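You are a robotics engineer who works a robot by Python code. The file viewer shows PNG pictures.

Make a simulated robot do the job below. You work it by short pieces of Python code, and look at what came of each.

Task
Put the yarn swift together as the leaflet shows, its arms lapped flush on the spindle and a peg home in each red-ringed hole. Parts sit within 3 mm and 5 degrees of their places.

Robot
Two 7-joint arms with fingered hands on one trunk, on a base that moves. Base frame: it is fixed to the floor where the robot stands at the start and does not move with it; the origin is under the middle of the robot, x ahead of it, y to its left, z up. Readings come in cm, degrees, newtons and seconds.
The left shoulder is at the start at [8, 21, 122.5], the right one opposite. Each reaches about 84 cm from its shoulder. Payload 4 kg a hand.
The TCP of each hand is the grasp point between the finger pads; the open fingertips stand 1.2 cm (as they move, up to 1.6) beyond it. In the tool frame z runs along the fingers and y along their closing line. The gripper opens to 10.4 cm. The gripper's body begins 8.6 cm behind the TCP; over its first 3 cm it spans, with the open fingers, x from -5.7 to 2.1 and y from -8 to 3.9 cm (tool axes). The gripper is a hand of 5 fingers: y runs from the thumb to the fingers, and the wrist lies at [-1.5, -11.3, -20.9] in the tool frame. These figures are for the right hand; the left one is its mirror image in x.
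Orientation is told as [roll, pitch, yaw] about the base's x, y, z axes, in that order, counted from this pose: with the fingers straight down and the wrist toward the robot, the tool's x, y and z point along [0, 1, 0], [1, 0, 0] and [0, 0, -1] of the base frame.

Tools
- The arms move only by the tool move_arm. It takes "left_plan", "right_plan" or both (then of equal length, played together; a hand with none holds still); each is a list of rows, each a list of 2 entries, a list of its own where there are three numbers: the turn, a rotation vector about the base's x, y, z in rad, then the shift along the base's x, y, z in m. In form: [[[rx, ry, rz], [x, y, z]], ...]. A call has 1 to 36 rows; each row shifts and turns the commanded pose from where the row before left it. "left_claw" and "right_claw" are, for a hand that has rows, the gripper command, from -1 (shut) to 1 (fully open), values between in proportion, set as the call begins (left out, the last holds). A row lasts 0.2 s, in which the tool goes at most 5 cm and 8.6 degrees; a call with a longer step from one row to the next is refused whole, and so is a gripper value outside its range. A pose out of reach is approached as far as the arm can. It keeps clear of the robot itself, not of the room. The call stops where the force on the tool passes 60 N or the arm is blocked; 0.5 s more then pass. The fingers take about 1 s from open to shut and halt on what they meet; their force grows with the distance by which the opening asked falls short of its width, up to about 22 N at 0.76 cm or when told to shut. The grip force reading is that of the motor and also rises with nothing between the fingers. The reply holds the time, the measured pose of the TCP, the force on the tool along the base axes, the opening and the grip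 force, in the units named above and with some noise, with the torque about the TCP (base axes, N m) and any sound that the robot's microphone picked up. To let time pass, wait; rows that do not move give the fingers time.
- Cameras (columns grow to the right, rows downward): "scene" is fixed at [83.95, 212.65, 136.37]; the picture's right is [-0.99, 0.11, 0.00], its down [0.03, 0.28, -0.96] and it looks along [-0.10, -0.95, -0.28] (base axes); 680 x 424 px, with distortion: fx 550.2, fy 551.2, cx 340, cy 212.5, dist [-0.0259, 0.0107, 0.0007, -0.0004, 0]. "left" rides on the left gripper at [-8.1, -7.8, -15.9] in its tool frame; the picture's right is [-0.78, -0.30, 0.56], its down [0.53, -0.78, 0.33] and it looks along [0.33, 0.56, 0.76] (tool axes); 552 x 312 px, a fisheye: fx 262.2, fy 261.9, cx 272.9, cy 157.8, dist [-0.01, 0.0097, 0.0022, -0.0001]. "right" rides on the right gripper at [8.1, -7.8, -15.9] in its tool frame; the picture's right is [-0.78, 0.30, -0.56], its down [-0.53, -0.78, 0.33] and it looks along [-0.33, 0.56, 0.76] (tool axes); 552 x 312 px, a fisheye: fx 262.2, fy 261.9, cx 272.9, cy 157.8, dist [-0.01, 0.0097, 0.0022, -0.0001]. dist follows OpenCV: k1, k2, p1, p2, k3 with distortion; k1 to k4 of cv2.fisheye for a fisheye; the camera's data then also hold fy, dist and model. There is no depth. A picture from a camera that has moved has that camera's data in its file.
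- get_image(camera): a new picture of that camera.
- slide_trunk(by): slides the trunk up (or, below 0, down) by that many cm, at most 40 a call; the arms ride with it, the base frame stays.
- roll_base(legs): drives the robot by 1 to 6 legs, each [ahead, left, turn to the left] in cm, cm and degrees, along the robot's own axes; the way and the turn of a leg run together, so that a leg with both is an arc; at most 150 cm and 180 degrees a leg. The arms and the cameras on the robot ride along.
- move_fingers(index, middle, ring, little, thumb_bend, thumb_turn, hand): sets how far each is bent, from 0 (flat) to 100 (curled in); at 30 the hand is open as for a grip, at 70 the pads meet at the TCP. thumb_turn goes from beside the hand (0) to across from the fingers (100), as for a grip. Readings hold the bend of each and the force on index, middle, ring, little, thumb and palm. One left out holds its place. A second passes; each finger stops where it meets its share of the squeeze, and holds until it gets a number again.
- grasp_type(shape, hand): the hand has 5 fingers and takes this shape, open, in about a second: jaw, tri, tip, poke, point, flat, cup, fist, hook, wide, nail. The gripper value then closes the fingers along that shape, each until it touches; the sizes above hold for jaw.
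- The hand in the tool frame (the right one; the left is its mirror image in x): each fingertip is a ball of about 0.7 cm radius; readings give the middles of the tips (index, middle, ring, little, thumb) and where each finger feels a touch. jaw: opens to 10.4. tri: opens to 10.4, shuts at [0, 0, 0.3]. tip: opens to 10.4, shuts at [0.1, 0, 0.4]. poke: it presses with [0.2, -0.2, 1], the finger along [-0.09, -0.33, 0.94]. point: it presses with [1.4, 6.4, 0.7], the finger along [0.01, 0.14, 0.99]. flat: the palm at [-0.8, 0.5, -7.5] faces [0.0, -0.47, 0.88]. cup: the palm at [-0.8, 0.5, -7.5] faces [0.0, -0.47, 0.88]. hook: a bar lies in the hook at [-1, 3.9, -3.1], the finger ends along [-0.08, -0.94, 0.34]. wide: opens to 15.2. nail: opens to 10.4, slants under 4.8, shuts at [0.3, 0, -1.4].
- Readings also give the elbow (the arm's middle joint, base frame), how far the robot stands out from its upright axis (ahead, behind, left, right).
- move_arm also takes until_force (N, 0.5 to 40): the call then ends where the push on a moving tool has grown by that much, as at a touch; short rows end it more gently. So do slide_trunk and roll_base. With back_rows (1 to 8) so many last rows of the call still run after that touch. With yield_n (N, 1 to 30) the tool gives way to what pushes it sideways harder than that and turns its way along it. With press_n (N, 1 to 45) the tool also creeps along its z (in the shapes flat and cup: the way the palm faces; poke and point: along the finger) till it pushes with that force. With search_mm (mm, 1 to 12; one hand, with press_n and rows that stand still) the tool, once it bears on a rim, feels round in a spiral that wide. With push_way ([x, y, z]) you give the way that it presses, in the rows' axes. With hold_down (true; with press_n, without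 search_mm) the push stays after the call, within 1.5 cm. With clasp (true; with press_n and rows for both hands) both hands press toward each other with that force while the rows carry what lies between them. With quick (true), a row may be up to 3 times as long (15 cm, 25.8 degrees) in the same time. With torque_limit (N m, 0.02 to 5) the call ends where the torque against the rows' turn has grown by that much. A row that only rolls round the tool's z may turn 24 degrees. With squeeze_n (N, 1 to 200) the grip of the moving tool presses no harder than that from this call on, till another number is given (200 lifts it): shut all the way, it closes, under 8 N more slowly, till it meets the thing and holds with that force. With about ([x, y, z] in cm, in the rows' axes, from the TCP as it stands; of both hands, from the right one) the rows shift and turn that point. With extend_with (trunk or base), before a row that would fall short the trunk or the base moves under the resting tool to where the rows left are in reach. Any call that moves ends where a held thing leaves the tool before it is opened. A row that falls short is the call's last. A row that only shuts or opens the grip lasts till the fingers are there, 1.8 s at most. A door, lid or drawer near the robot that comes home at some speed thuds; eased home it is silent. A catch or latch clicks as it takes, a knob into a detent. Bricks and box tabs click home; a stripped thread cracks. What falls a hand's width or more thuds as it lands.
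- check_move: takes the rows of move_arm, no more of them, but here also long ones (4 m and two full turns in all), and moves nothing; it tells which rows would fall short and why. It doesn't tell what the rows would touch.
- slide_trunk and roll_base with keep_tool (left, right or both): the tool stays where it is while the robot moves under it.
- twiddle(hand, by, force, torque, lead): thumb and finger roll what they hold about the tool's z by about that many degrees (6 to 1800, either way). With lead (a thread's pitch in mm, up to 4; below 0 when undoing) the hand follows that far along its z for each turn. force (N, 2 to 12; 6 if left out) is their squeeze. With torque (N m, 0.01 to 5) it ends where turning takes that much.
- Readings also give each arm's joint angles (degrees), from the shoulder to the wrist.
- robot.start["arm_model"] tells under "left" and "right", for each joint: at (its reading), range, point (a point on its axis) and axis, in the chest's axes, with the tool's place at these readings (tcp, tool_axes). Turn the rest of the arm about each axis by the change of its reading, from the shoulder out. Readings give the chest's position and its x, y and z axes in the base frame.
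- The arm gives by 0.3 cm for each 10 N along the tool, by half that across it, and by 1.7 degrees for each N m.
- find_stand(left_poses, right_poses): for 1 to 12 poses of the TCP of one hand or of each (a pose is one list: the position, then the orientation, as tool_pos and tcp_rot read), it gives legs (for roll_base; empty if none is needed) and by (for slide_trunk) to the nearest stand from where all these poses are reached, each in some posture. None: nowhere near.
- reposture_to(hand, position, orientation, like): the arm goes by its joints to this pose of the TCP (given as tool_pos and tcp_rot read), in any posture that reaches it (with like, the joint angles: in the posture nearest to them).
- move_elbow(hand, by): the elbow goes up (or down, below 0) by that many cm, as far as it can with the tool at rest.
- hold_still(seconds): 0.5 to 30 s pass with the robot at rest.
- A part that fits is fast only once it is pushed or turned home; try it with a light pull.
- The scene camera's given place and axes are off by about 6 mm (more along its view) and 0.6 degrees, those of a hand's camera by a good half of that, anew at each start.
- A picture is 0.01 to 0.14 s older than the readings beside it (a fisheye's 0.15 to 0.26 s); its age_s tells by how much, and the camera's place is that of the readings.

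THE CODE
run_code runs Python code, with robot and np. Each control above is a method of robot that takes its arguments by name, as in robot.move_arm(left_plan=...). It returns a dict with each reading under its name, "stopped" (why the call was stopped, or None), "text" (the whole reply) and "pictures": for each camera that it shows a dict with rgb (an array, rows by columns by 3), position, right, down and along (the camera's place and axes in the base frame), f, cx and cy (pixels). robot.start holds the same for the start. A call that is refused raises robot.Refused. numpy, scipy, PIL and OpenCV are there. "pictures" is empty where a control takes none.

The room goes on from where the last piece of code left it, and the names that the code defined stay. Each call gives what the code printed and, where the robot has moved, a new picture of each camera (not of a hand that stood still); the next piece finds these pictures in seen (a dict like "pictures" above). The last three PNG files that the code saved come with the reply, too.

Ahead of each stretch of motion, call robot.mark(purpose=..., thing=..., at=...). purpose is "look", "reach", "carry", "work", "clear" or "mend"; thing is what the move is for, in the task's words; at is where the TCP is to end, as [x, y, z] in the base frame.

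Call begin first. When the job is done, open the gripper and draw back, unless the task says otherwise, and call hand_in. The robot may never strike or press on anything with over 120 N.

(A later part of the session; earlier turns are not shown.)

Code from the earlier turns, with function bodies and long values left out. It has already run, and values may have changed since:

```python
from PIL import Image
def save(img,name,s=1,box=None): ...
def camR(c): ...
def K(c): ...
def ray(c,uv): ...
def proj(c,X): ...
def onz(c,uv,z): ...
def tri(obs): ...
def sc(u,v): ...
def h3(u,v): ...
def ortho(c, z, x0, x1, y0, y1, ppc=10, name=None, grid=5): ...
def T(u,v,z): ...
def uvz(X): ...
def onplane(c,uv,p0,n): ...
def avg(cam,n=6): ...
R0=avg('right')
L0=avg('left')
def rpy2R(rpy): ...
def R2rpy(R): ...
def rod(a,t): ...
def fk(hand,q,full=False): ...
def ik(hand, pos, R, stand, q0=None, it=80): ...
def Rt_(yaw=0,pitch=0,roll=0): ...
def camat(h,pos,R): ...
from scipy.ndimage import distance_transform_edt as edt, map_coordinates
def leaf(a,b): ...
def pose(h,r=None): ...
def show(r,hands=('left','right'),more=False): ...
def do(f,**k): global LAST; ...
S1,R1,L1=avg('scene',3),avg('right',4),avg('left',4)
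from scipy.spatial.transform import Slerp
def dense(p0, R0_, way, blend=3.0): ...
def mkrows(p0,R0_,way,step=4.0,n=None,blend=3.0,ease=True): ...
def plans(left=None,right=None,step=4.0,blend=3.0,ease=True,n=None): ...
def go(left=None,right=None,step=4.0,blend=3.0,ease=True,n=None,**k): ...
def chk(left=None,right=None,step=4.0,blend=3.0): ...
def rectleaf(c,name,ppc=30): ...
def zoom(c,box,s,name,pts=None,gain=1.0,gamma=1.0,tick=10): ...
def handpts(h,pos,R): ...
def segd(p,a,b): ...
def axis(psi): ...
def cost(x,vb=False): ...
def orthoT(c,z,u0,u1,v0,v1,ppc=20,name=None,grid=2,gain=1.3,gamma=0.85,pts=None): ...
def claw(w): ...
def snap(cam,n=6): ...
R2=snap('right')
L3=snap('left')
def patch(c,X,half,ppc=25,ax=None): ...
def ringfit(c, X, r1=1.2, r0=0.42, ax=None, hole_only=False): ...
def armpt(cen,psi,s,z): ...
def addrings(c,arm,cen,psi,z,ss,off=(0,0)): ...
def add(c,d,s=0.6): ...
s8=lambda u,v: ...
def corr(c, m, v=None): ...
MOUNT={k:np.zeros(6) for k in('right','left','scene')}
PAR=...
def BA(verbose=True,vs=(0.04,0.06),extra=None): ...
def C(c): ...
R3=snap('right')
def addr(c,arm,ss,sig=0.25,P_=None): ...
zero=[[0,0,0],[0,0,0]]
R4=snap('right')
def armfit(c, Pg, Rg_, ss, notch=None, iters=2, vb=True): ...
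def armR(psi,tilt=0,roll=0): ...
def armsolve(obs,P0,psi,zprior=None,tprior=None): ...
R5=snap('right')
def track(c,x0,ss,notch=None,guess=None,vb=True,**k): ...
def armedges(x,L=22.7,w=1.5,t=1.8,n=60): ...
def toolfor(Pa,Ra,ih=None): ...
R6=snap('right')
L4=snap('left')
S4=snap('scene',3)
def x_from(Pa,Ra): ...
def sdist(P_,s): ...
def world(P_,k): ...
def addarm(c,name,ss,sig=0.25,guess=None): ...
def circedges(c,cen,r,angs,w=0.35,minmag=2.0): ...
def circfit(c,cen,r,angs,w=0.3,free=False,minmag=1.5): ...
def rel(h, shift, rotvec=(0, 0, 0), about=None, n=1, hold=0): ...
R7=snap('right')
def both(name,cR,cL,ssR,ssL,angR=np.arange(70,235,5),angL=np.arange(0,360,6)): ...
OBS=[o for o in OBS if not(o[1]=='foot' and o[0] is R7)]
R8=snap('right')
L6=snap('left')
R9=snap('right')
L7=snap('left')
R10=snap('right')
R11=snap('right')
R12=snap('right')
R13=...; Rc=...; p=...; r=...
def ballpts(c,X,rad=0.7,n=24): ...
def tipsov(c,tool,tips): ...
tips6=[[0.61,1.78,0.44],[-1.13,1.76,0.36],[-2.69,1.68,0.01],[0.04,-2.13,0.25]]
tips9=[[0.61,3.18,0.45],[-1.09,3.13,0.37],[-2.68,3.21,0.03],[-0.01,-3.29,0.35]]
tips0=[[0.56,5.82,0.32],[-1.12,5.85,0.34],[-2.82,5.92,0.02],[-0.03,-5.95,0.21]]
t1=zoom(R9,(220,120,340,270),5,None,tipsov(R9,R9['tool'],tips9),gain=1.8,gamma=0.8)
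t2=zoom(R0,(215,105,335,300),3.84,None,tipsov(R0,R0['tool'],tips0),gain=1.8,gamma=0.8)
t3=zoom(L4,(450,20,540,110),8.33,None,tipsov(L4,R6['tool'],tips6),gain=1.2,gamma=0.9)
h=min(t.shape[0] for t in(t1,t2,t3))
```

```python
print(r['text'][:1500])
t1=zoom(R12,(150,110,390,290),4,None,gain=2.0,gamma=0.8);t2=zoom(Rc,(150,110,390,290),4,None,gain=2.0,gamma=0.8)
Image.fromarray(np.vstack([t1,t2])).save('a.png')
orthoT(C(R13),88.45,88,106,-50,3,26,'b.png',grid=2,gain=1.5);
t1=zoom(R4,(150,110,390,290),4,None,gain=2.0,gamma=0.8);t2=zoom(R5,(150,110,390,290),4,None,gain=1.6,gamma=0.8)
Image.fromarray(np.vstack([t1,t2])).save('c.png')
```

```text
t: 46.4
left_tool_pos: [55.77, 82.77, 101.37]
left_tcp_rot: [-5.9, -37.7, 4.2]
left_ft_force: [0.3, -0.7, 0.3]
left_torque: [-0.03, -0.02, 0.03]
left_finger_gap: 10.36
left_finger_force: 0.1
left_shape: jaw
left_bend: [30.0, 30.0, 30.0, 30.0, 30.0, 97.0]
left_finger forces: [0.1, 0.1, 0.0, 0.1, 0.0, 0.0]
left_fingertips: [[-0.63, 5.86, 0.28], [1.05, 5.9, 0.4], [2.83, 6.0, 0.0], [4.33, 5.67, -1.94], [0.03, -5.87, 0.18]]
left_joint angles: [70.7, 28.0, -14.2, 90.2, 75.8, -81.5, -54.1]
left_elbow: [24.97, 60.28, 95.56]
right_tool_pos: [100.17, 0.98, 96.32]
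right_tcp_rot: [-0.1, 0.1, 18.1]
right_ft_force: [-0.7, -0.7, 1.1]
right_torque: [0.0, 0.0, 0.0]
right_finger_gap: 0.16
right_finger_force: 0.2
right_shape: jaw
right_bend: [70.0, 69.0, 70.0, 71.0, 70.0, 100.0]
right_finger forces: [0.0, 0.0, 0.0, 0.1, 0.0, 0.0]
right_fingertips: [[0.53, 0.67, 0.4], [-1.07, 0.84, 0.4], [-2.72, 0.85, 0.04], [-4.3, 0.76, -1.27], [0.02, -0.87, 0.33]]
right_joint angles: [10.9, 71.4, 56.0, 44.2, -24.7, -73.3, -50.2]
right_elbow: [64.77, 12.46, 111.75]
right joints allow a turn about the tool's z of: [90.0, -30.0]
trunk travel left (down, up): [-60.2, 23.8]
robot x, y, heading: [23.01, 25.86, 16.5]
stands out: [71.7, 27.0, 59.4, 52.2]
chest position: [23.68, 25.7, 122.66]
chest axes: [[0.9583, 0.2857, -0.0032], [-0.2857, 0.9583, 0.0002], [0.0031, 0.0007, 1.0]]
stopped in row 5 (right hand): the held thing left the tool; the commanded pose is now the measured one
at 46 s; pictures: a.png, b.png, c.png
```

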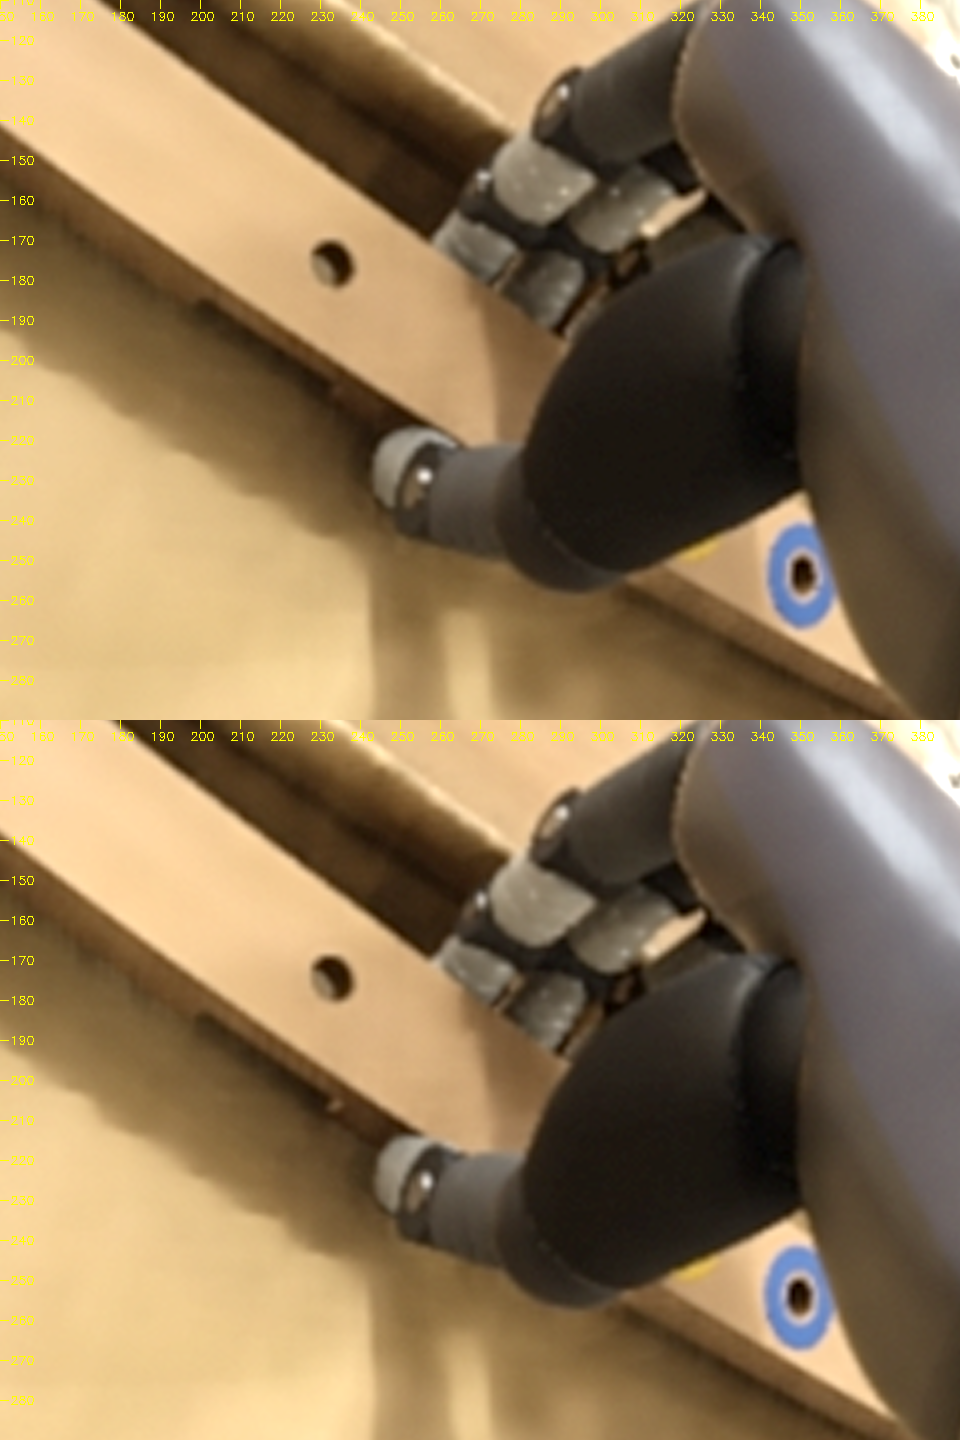

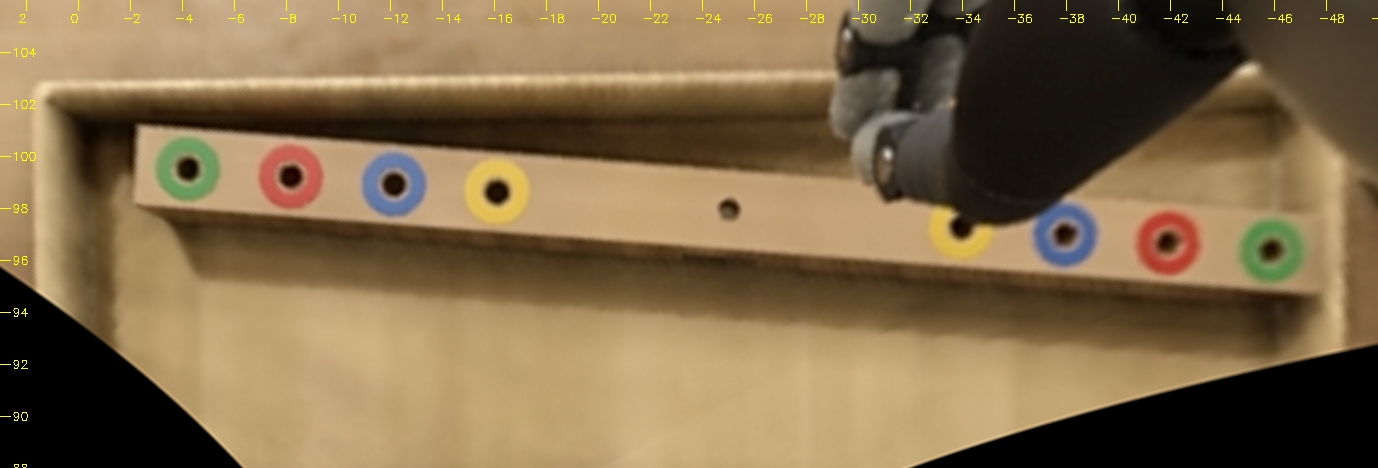

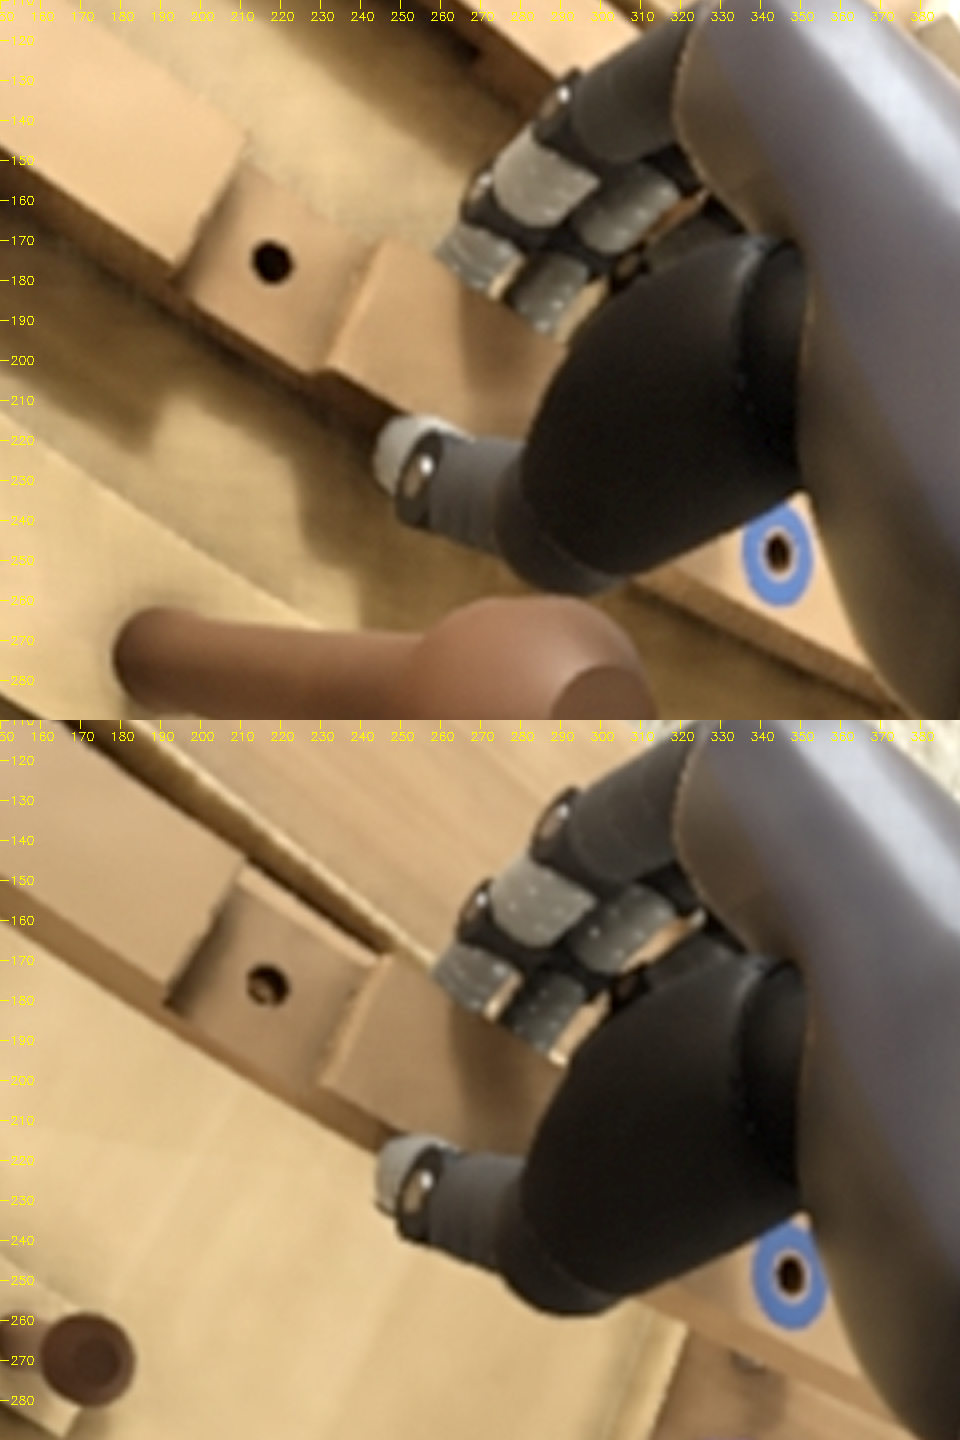

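```python
tipsL=[[-0.63,5.86,0.28],[1.05,5.9,0.4],[2.83,6.0,0.0],[0.03,-5.87,0.18]]
def tipsraw(c,tool,tips): return np.vstack([ballpts(c,tool[0]+tool[1]@np.array(t)) for t in tips])
def nomcam(h):
    c=dict(R0 if h=='right' else L0);c['position']=np.array([8.1 if h=='right' else -8.1,-7.8,-15.9]);A=np.mean([camR(v)@v['tool'][1] for v in ([R0,R2,R3,R6,R9] if h=='right' else [L0,L3,L4])],0)
    c['right'],c['down'],c['along']=A;return c
print(np.mean([v['tool'][1].T@(v['position']-v['tool'][0]) for v in [R0,R2,R3,R4,R5,R6,R7,R8,R9,R10,R11,R12,R13]],0))
print([ (v['tool'][1].T@(v['position']-v['tool'][0])).round(2).tolist() for v in [R0,R2,R3,R4,R5,R6,R7,R8,R9,R10,R11,R12,R13]])
I3=(np.zeros(3),np.eye(3))
t1=zoom(R1,(213,105,333,300),5,None,tipsraw(nomcam('right'),I3,tips0),gain=1.8,gamma=0.8)
t2=zoom(L1,(213,105,333,300),5,None,tipsraw(nomcam('left'),I3,tipsL),gain=1.5,gamma=0.8)
Image.fromarray(np.hstack([t1,t2])).save('a.png')
zoom(L6,(450,40,550,140),10,'b.png',tipsov(L6,R8['tool'],[[0.46,1.85,0.39],[-1.13,1.76,0.36],[0.13,-2.05,0.27]]),gain=1.2)
print(MOUNT)
```

```text
[  8.18  -7.81 -15.87]
[[8.25, -7.84, -15.8], [8.18, -7.77, -15.87], [8.22, -7.84, -15.92], [8.14, -7.72, -15.78], [8.14, -7.84, -15.99], [8.04, -7.91, -15.83], [8.21, -7.97, -15.98], [8.16, -7.87, -15.64], [8.18, -7.76, -15.94], [8.27, -7.72, -15.93], [8.23, -7.78, -15.83], [8.2, -7.66, -15.88], [8.15, -7.85, -15.93]]
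{'right': array([ 0.27,  0.07, -0.19, -0.01, -0.11,  0.23]), 'left': array([ 0.04, -0.18,  0.25, -0.26,  0.05,  0.12]), 'scene': array([ 0.24, -0.14, -0.23,  0.14, -0.42, -0.28])}
at 46 s; pictures: a.png, b.png
```

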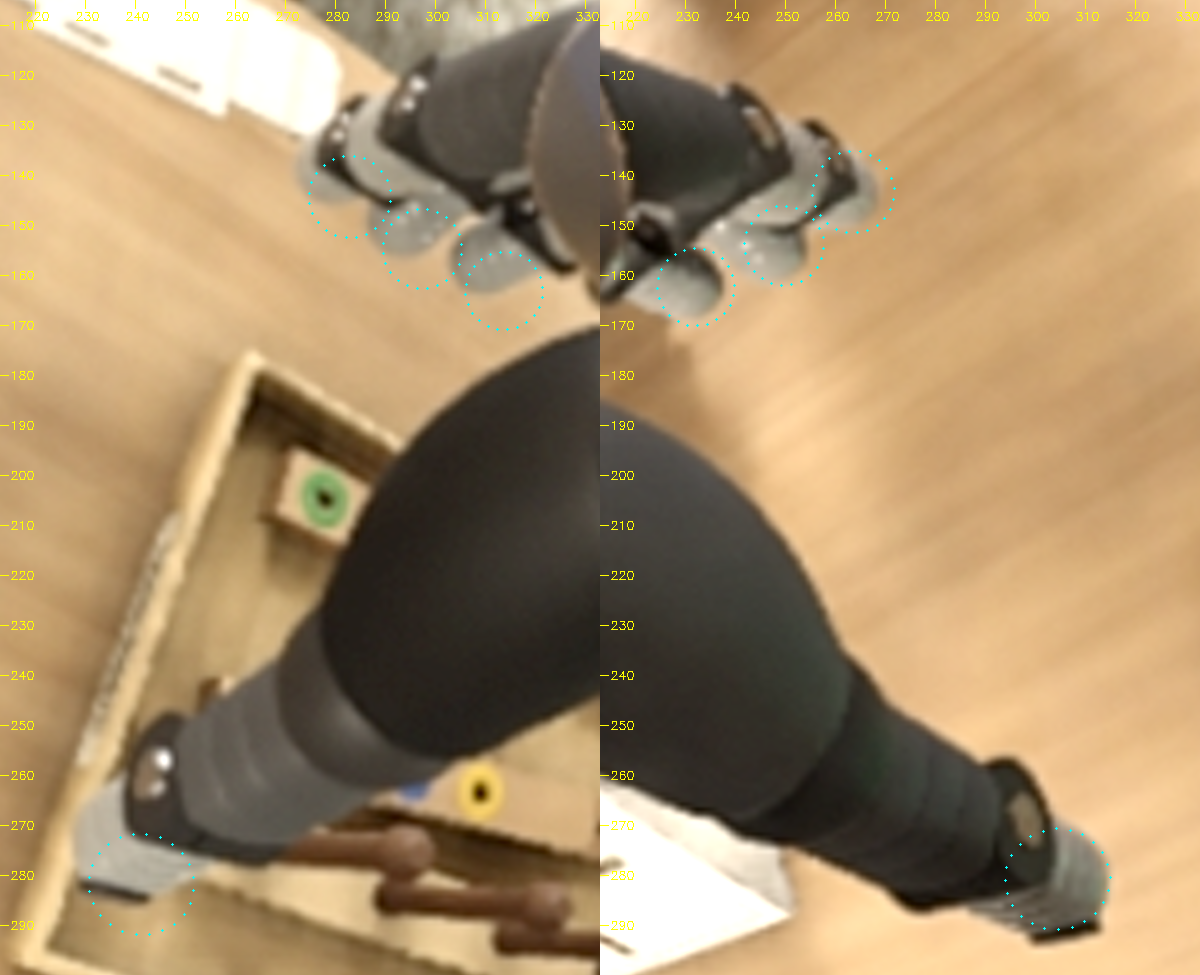

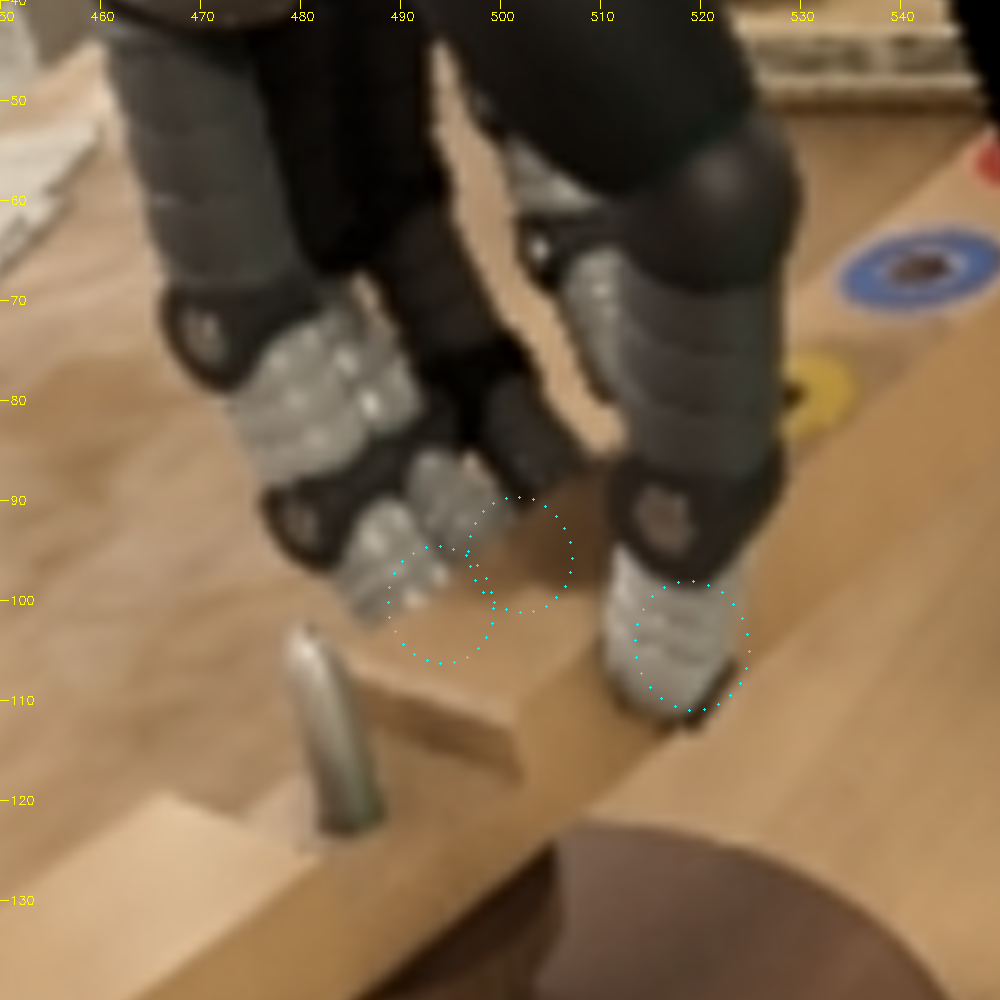

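```python
def edgeprof(c,x,s0=5,s1=15):
    # grey profile across the arm in its top plane, averaged along it
    cc=C(c);Rr=armR(x[3],x[4]);ys=np.arange(-2.2,3.2,0.02);g=c['rgb'].astype(np.float32).mean(2)
    pr=0
    for s in np.arange(s0,s1,0.1):
        if min(abs(s-q) for q in(8.96,12.95,16.94))<1.3: continue
        uv=proj(cc,x[:3]+s*Rr[:,0]+ys[:,None]*Rr[:,1]);pr=pr+map_coordinates(g,[uv[:,1],uv[:,0]],order=1)
    gr=np.gradient(pr/pr.max());from scipy.signal import find_peaks
    pk,_=find_peaks(np.abs(gr),height=np.abs(gr).max()*0.12,distance=8)
    camy=(cc['position']-x[:3])@Rr
    return [(round(ys[i],2),round(gr[i]*100,1)) for i in pk],camy.round(1)
import io,contextlib
def quiet(f,*a,**k):
    with contextlib.redirect_stdout(io.StringIO()): return f(*a,**k)
for nm,c,x0,nt in [('A lying',R3,np.r_[T(90.6,-24.35,88.45),7.2,0],-0.9),('A gripped',R4,np.r_[T(90.75,-24.45,88.45),5.1,0],-0.9),('A lifted',R5,np.r_[T(90.7,-24.45,103.9),4.3,-3.5],-0.9),
   ('A hover',R7,np.r_[T(79.19,40.25,97.84),-9.2,0.1],-0.9),('B lying',R10,np.r_[T(98.4,-24.05,88.45),0.7,0],None),('B shallow',R11,np.r_[T(98.05,-24.2,88.45),-0.3,0],None),('B light',R12,np.r_[T(98.05,-24.15,88.45),-1.5,0],None),('B full',Rc,np.r_[T(98.15,-24.15,88.45),-2.2,0],None)]:
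    x,ob=quiet(track,c,x0,[17,13,9,0],nt);p,Rr=c['tool'];e,cy=edgeprof(c,x,2.2,7.5)
    print(nm,'inhand',(Rr.T@(x[:3]-p)).round(2),'tilt %.1f'%x[4],e,cy)
```

```text
A lying inhand [ 4.26  0.2  -0.13] tilt -0.1 [(np.float64(1.5), np.float32(-9.3))] [ 3.8  8.  16.1]
A gripped inhand [ 4.17  0.43 -0.03] tilt -0.1 [(np.float64(1.5), np.float32(-9.2))] [ 3.5  8.3 16. ]
A lifted inhand [ 4.21  0.32 -0.01] tilt -3.5 [(np.float64(-1.9), np.float32(-1.0)), (np.float64(-1.56), np.float32(6.2)), (np.float64(1.48), np.float32(-4.6)), (np.float64(2.16), np.float32(7.2))] [ 2.4  8.4 16.4]
A hover inhand [4.   0.17 0.11] tilt 0.3 [(np.float64(-1.48), np.float32(1.8)), (np.float64(1.48), np.float32(-2.1)), (np.float64(2.18), np.float32(-2.9))] [ 2.1  8.3 16.6]
B lying inhand [3.67 1.66 0.49] tilt 0.0 [(np.float64(-1.5), np.float32(8.3)), (np.float64(1.52), np.float32(-8.5))] [ 4.2  9.6 16.7]
B shallow inhand [3.56 0.46 0.14] tilt -0.1 [(np.float64(-1.48), np.float32(8.2)), (np.float64(1.52), np.float32(-8.6))] [ 4.2  8.5 16.2]
B light inhand [ 3.45  0.56 -0.39] tilt -0.1 [(np.float64(-1.5), np.float32(8.6)), (np.float64(1.52), np.float32(-9.0))] [ 4.1  8.4 15.8]
B full inhand [ 3.48  0.65 -0.36] tilt -0.1 [(np.float64(-1.48), np.float32(8.5)), (np.float64(1.52), np.float32(-8.8))] [ 3.9  8.6 15.8]
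at 46 s; pictures: none, as the robot has not moved
```

```python
NR,NL=nomcam('right'),nomcam('left');NR['cam']='right';NL['cam']='left'
TIP0=np.array([[0.6,5.84,0.3],[-1.09,5.88,0.37],[-2.82,5.96,0.01],[-0.03,-5.91,0.2]])
PAR['tipoff']=np.zeros(3);PAR['thumboff']=np.zeros(3)
_world1=world
def world(P_,k):
    if isinstance(k,str) and k[:2] in('TR','TL'):
        i=int(k[2]);X=TIP0[i]+(P_['tipoff'] if i<3 else P_['thumboff']);return X*[1 if k[1]=='R' else -1,1,1]
    return _world1(P_,k)
add(NR,dict(TR0=(279.5,138.5),TR1=(294.5,149),TR2=(311,156.5),TR3=(234.5,283.5)),0.8)
add(NL,dict(TL0=(261,142.5),TL1=(247,154.5),TL2=(230.5,162),TL3=(306,291)),0.8)
EX=lambda P_:np.r_[P_['tipoff']/[0.05,0.2,0.2],P_['thumboff']/[0.1,0.5,0.5]]
PAR['B2']=np.array([97.95,-25.0,-4.2])
addr(R13,'B2',[21,17,13,9,0,-13,-17,-21])
BA(True,vs=(0.08,0.08),extra=EX)
```

```text
B2 21 [62.01 68.48] [99.54 -4.18 88.42] 1.18 1.5
B2 17 [84.73 89.99] [99.22 -8.16 88.42] 1.22 1.6
B2 13 [110.88 112.98] [ 98.94 -12.13  88.42] 1.21 1.3
B2 9 [139.76 137.69] [ 98.63 -16.11  88.42] 1.25 0.7
B2 0 [210.76 192.58] [ 97.99 -25.05  88.42] 0.4 5.1
B2 -13 [302.   254.65] [ 97.01 -37.96  88.42] 1.19 6.1
B2 -17 [324.03 268.56] [ 96.68 -41.94  88.42] 1.18 2.3
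B2 -21 [343.28 279.94] [ 96.39 -45.94  88.42] 1.17 2.0
right [ 0.34  0.23 -0.17 -0.   -0.11  0.26] +- [0.1  0.12 0.11 0.09 0.08 0.08]
left [ 0.12 -0.2   0.16 -0.27  0.07  0.16] +- [0.1  0.12 0.12 0.14 0.14 0.12]
scene [ 0.23 -0.15 -0.21  0.13 -0.41 -0.29] +- [0.39 0.37 0.76 0.15 0.15 0.28]
A [ 90.59 -24.55   7.27] +- [0.13 0.1  0.11]
B [ 99.59 -24.24   3.67] +- [0.13 0.1  0.12]
geo [88.37  8.97  3.99] +- [0.14 0.02 0.01]
sp [79.01 40.29 92.26 95.53] +- [0.11 0.08 0.14 0.14]
pegz [97.96 88.64] +- [0.15 0.16]
peg1 [83.32 -5.36] +- [0.13 0.1 ]
peg2 [ 83.41 -12.39] +- [0.12 0.09]
peg3 [ 83.52 -19.33] +- [0.13 0.09]
peg4 [ 83.62 -26.28] +- [0.13 0.1 ]
Anotch [87.5] +- [0.14]
A6 [78.9  40.12 98.12 -8.76 -1.51  2.28] +- [0.12 0.08 0.13 0.14 0.14 2.22]
A7 [79.11 40.13 97.8  -9.2   0.18  1.44] +- [0.12 0.08 0.13 0.2  0.18 2.93]
tipoff [ 0.01  0.22 -0.02] +- [0.05 0.15 0.14]
thumboff [ 0.   -0.52  0.03] +- [0.09 0.13 0.23]
B2 [ 97.89 -25.18  -4.32] +- [0.15 0.12 0.13]
right 19 rms 0.17 [ 0.06  0.03 -0.02 -0.01  0.02  0.04]
right 24 rms 0.17 [ 0.04  0.03 -0.03 -0.03  0.03  0.03]
right 10 rms 0.41 [-0.08 -0.05 -0.07  0.01 -0.08  0.01]
left 2 rms 0.06 [ 0.01  0.04  0.02 -0.05  0.    0.01]
scene 14 rms 0.2 [ 0.01 -0.   -0.    0.   -0.01 -0.01]
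left 7 rms 0.47 [-0.12 -0.02  0.06  0.01 -0.07 -0.01]
left 8 rms 0.35 [-0.02  0.02  0.01 -0.01 -0.02  0.01]
right 7 rms 0.12 [-0.04 -0.07  0.02  0.03 -0.01 -0.04]
right 8 rms 0.35 [-0.09 -0.08  0.01  0.06 -0.04 -0.01]
left 8 rms 0.15 [ 0.07 -0.02 -0.01  0.01  0.05  0.  ]
right 6 rms 0.11 [ 0.18  0.09  0.05 -0.03  0.07 -0.03]
left 6 rms 0.13 [ 0.09 -0.03 -0.05  0.01  0.05  0.01]
right 4 rms 0.07 [ 0.01  0.02  0.   -0.01  0.    0.01]
right 4 rms 0.32 [ 0.01  0.06  0.01 -0.02 -0.    0.  ]
left 4 rms 0.39 [-0.01 -0.02 -0.01  0.01 -0.01 -0.  ]
right 8 rms 0.09 [-0.    0.    0.    0.01 -0.01  0.01]
at 46 s; pictures: none, as the robot has not moved
```

```python
b=PAR['B2'];g=T(96.55,-25.25,88.17);Rg=Rt_(-2.0)
robot.mark(purpose='mend',thing='the arm with the notch down, which slipped back into the tray',at=list(g.round(1)))
r=go(right=[(g+[0,0,2.2],Rg)],step=2.0,right_claw=claw(6.0));show(r,['right'],True)
r=go(right=[(g,Rg)],step=0.6,until_force=3.5);show(r,['right'],True)
R14=snap('right')
orthoT(C(R14),88.37,90,105,-34,-4,40,'a.png',grid=1);
```

```text
t 48.0 stopped None
  right uvz [ 96.62 -25.02  90.33] rot [0.0, -0.1, 14.5] F [-1.33  0.08  0.4 ] Tq [-0.01  0.02  0.01] gap 6.13 grip 0.0 ff [0.0, 0.0, 0.0, 0.0, 0.0, 0.0]
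    q [6.8, 64.3, 57.0, 45.6, -23.0, -65.6, -46.7] elbow [ 64.41  -4.61 108.62] tips [[0.66, 3.69, 0.47], [-1.09, 3.67, 0.47], [-2.67, 3.88, -0.03], [-4.29, 3.99, -1.16], [0.01, -3.81, 0.28]]
 base [23.01, 25.86, 16.5] chest [23.64, 25.79, 122.71]
t 49.7 stopped None
  right uvz [ 96.54 -25.27  88.21] rot [0.0, -0.1, 14.5] F [-0.41  0.02  0.4 ] Tq [-0.01 -0.02  0.01] gap 6.13 grip 0.0 ff [0.0, 0.0, 0.1, 0.1, 0.0, 0.0]
    q [7.9, 62.8, 57.2, 43.4, -21.8, -62.8, -47.6] elbow [ 64.05  -5.08 107.93] tips [[0.66, 3.69, 0.47], [-1.09, 3.67, 0.47], [-2.67, 3.88, -0.03], [-4.29, 3.99, -1.16], [0.01, -3.81, 0.28]]
 base [23.01, 25.86, 16.5] chest [23.64, 25.78, 122.71]
at 50 s; pictures: scene, right, a.png
```

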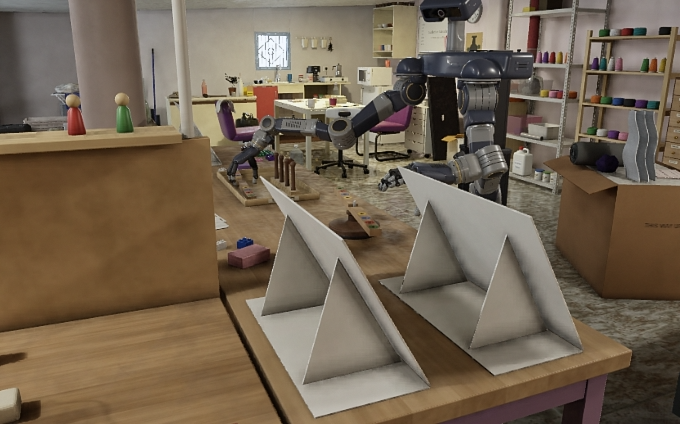

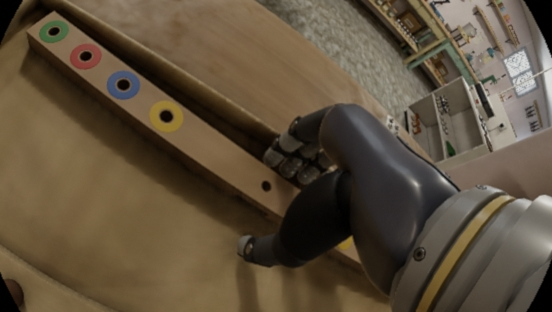

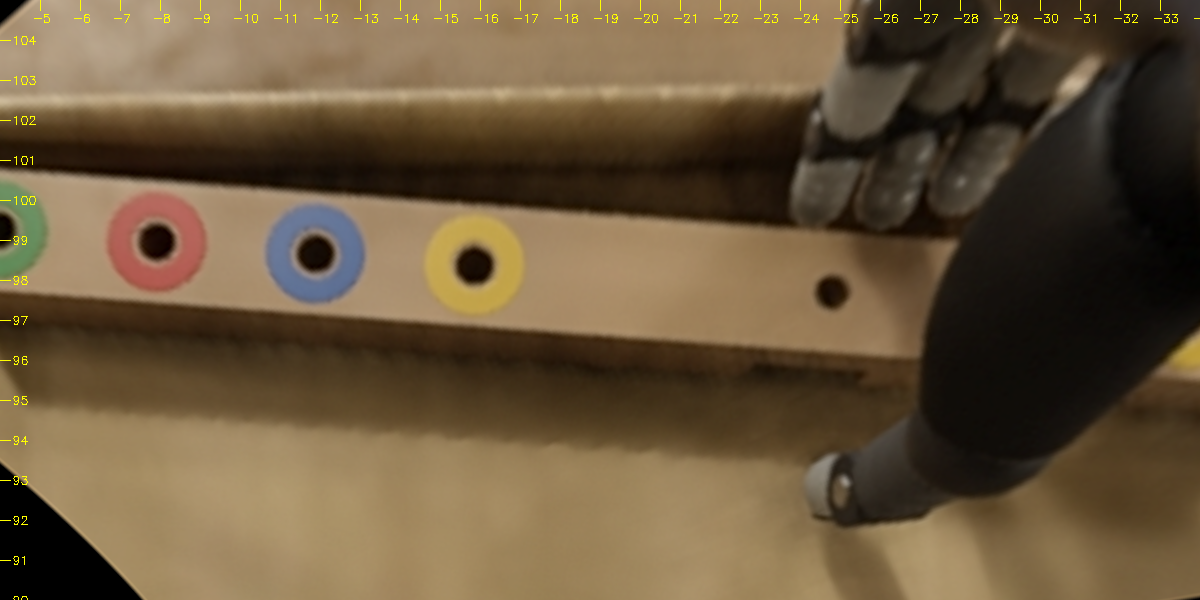

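```python
r=do(robot.move_arm,right_plan=[zero],right_claw=-1);show(r,['right'],True)
if r['right_finger forces'][4]<15:
    r=do(robot.hold_still,seconds=0.5);show(r,['right'],True)
R15=snap('right')
xb,ob=track(R15,np.r_[T(96.7,-24.9,88.37),-4.3,0],[17,13,9,0],vb=False)
p,Rr=pose('right');print('inhand',Rr.T@(xb[:3]-p))
orthoT(C(R15),88.37,90,105,-34,-4,40,'a.png',grid=1);
```

```text
t 52.0 stopped None
  right uvz [ 96.54 -25.27  88.22] rot [0.0, -0.1, 14.6] F [0.28 0.23 0.4 ] Tq [-0.01 -0.07  0.01] gap 2.79 grip 21.7 ff [10.5, 4.2, 3.1, 0.0, 17.6, 0.0]
    q [7.9, 62.8, 57.2, 43.4, -21.7, -62.8, -47.8] elbow [ 64.05  -5.08 107.93] tips [[0.62, 2.45, 0.44], [-1.15, 2.34, 0.37], [-2.84, 2.32, -0.01], [-4.26, 2.28, -1.18], [0.07, -1.55, 0.25]]
 base [23.01, 25.86, 16.5] chest [23.64, 25.78, 122.71]
arm centre [ 96.07 -24.7   89.23] psi -9.82 tilt -1.72 sd [0.03 0.01 0.04 0.14 0.22] rms px 1.86
arm centre [ 96.1  -24.7   89.24] psi -9.70 tilt -1.76 sd [0.03 0.01 0.04 0.14 0.22] rms px 1.85
inhand [ 0.56 -0.46 -1.02]
at 52 s; pictures: scene, right, a.png
```

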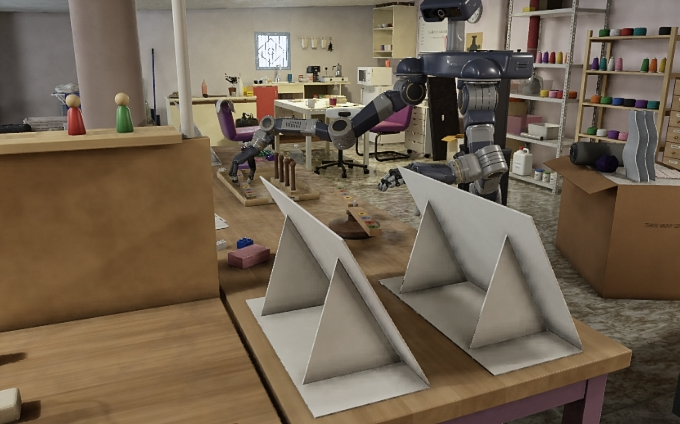

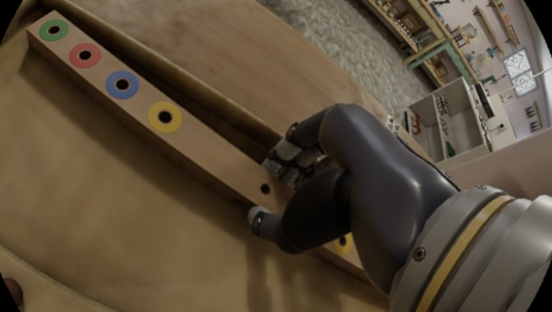

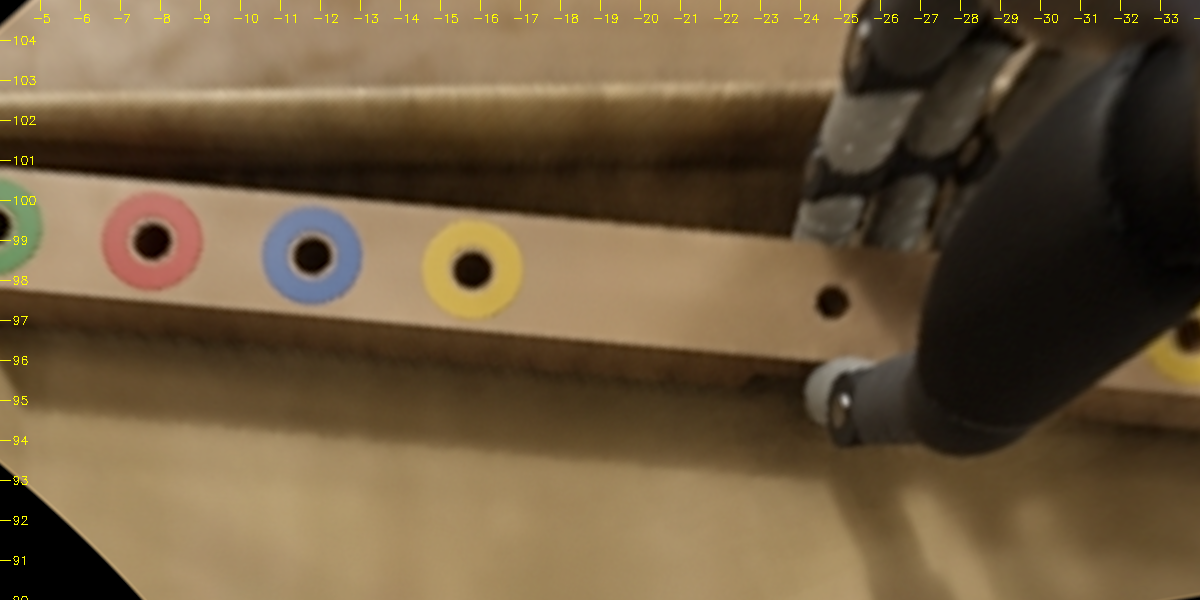

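```python
xb,ob=track(R15,np.r_[T(97.45,-24.8,88.37),-5.2,0],[17,13,9,0],vb=False)
p,Rr=pose('right');inhand=(Rr.T@(xb[:3]-p),Rr.T@armR(*xb[3:]));print('inhand',inhand[0])
robot.mark(purpose='carry',thing='the arm with the notch down',at=list(T(79,40,98.5).round(1)))
r=do(robot.move_arm,right_plan=[rel('right',T(-0.02,0.02,dz))[0] for dz in (0.2,0.4,0.6,0.7,0.6)]);show(r,['right'],True)
R16=snap('right');p,Rr=pose('right')
xb,ob=track(R16,x_from(p+Rr@inhand[0],Rr@inhand[1]),[17,13,9,0],vb=False);print('inhand',Rr.T@(xb[:3]-p))
```

```text
arm centre [ 97.42 -24.76  88.46] psi -4.91 tilt 0.18 sd [0.03 0.01 0.04 0.15 0.23] rms px 0.10
arm centre [ 97.42 -24.76  88.46] psi -4.91 tilt 0.19 sd [0.03 0.01 0.04 0.15 0.23] rms px 0.10
inhand [ 0.53  0.86 -0.24]
t 53.3 stopped None
  right uvz [ 96.27 -25.12  90.69] rot [0.0, -0.1, 14.5] F [ 0.42 -0.33 -1.1 ] Tq [-0.01 -0.02 -0.02] gap 2.82 grip 21.6 ff [11.0, 4.0, 2.7, 0.0, 17.7, 0.0]
    q [6.8, 64.0, 56.3, 46.8, -22.3, -66.6, -46.9] elbow [ 64.03  -4.43 108.77] tips [[0.62, 2.45, 0.44], [-1.13, 2.4, 0.42], [-2.84, 2.32, -0.01], [-4.26, 2.28, -1.18], [0.07, -1.55, 0.25]]
 base [23.01, 25.86, 16.5] chest [23.66, 25.78, 122.71]
arm centre [ 97.31 -24.56  90.86] psi -5.75 tilt -1.33 sd [0.03 0.01 0.05 0.15 0.24] rms px 0.13
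arm centre [ 97.31 -24.56  90.86] psi -5.75 tilt -1.34 sd [0.03 0.01 0.05 0.15 0.24] rms px 0.13
inhand [ 0.59  1.01 -0.17]
at 53 s; pictures: scene, right
```

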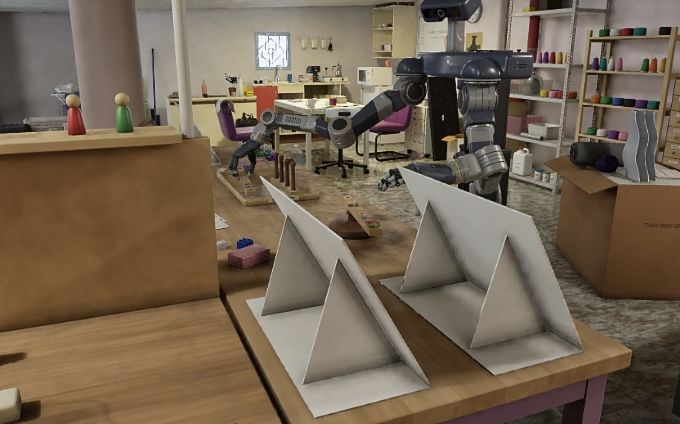

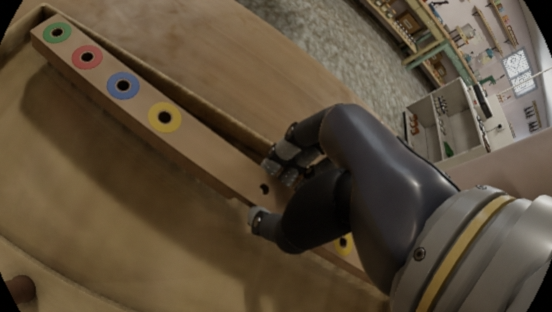

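```python
inhand=(Rr.T@(xb[:3]-p),Rr.T@armR(*xb[3:]))
PAR['A8']=np.r_[PAR['sp'][:2],94.03,-9.3,0,0]
addarm(L7,'A8',[21,17,13,9,-9,-13],guess={21:(327,215.5),17:(360.3,197),13:(393,177.3),9:(424,157.5),-9:(527,81.2),-13:(542.7,68.3)})
OBS.append((L7,'tip',(480.4,103.6),0.6))
EX=lambda P_:np.r_[P_['tipoff']/[0.05,0.2,0.2],P_['thumboff']/[0.1,0.5,0.5],(P_['A8'][:2]-P_['sp'][:2])/0.03,P_['A8'][4:]/[0.15,0.15]]
BA(False,vs=(0.08,0.08),extra=EX);print(PAR['A8'],PAR['sp'])
psiB=PAR['A8'][3]+90;sp=PAR['sp']
way=[toolfor(T(97,-22,97),armR(-4)),toolfor(T(95,5,100.5),armR(8)),toolfor(T(88,27,100.5),armR(50)),toolfor(T(80.5,38.5,99.4),armR(psiB-4)),toolfor(T(sp[0],sp[1],98.4),armR(psiB))]
chk(right=way,blend=8,step=3.2)
```

```text
left 21 [326.86 215.83] 1.21 1.6
left 17 [360.38 197.31] 1.22 2.3
left 13 [393.   177.41] 1.2 2.1
left 9 [424.   157.64] 1.24 1.3
left -9 [527.78  81.25] 1.25 1.5
left -13 [542.29  68.29] 1.4 205.2
[ 79.02  40.28  93.98 -10.28   0.06  -0.  ] [79.01 40.28 92.26 95.53]
every row is in reach
right fingertips at the last pose, as now bent (base frame): [[64.2, 62.4, 97.9], [65.9, 62.6, 97.9], [67.6, 62.8, 98.2], [69.1, 63.1, 99.4], [65.4, 58.6, 98.1]]
at 53 s; pictures: scene
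```

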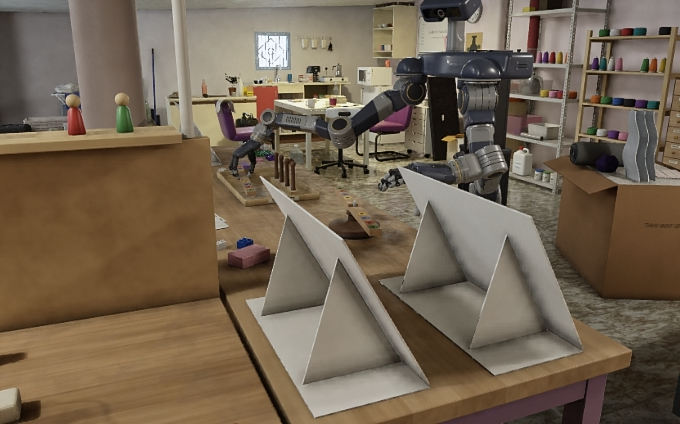

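```python
OBS=[o for o in OBS if not(o[0] is L7 and o[1]==('A8',-13))]
def softrows(h,way,n,blend=6,ramp=5):
    t,Pp,Rr=dense(*pose(h),way,blend);L=t[-1];w=np.ones(n);k=min(ramp,n//2)
    for i in range(k): w[i]=w[-1-i]=np.sin(np.pi/2*(i+0.7)/(k+0.7))**1.3
    tt=np.r_[0,np.cumsum(w)]/w.sum()*L
    pp=np.stack([np.interp(tt,t,Pp[:,k]) for k in range(3)],-1);rr=Slerp(t,Rr)(np.clip(tt,0,L))
    rows=[[[float(x) for x in (rr[i+1]*rr[i].inv()).as_rotvec()],[float(x) for x in (pp[i+1]-pp[i])/100]] for i in range(n)]
    print('max step',max(np.linalg.norm(q[1]) for q in rows)*100,np.degrees(max(np.linalg.norm(q[0]) for q in rows)))
    return rows
r=do(robot.move_arm,right_plan=softrows('right',way,32,8));show(r,more=True)
R17=snap('right');L8=snap('left');S6=snap('scene',3)
p,Rr=pose('right');xb=x_from(p+Rr@inhand[0],Rr@inhand[1])
zoom(R17,(0,0,400,312),3.5,'a.png',proj(C(R17),armedges(xb)),gain=1.3)
zoom(L8,(300,0,552,240),5,'b.png',proj(C(L8),armedges(xb)),gain=1.2);
```

```text
max step 2.7316427257542077 4.698425488297252
t 60.9 stopped None
  left uvz [ 77.01  63.7  101.23] rot [-5.9, -37.9, 4.1] F [0.99 0.54 0.3 ] Tq [ 0.03 -0.02  0.  ] gap 10.36 grip 0.1 ff [0.0, 0.0, 0.0, 0.0, 0.1, 0.0]
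    q [70.7, 27.9, -14.2, 90.4, 75.6, -81.4, -53.9] elbow [41.06 50.71 95.56] tips [[-0.63, 5.86, 0.28], [1.05, 5.9, 0.4], [2.83, 6.0, 0.0], [4.33, 5.67, -1.94], [0.03, -5.87, 0.18]]
  right uvz [79.67 39.11 98.26] rot [1.2, -0.2, 100.0] F [ 0.23 -0.28 -1.7 ] Tq [ 0.   -0.03  0.  ] gap 2.69 grip 22.0 ff [11.3, 3.0, 2.8, 0.0, 17.3, 0.0]
    q [-53.3, 66.6, 43.9, 52.2, -7.8, -89.4, -59.8] elbow [ 52.68  19.54 109.31] tips [[0.62, 2.3, 0.31], [-1.16, 2.27, 0.31], [-2.73, 2.2, -0.02], [-4.26, 2.28, -1.18], [0.09, -1.57, 0.27]]
 base [23.01, 25.86, 16.5] chest [23.46, 25.94, 122.66]
at 61 s; pictures: scene, right, a.png, b.png
```

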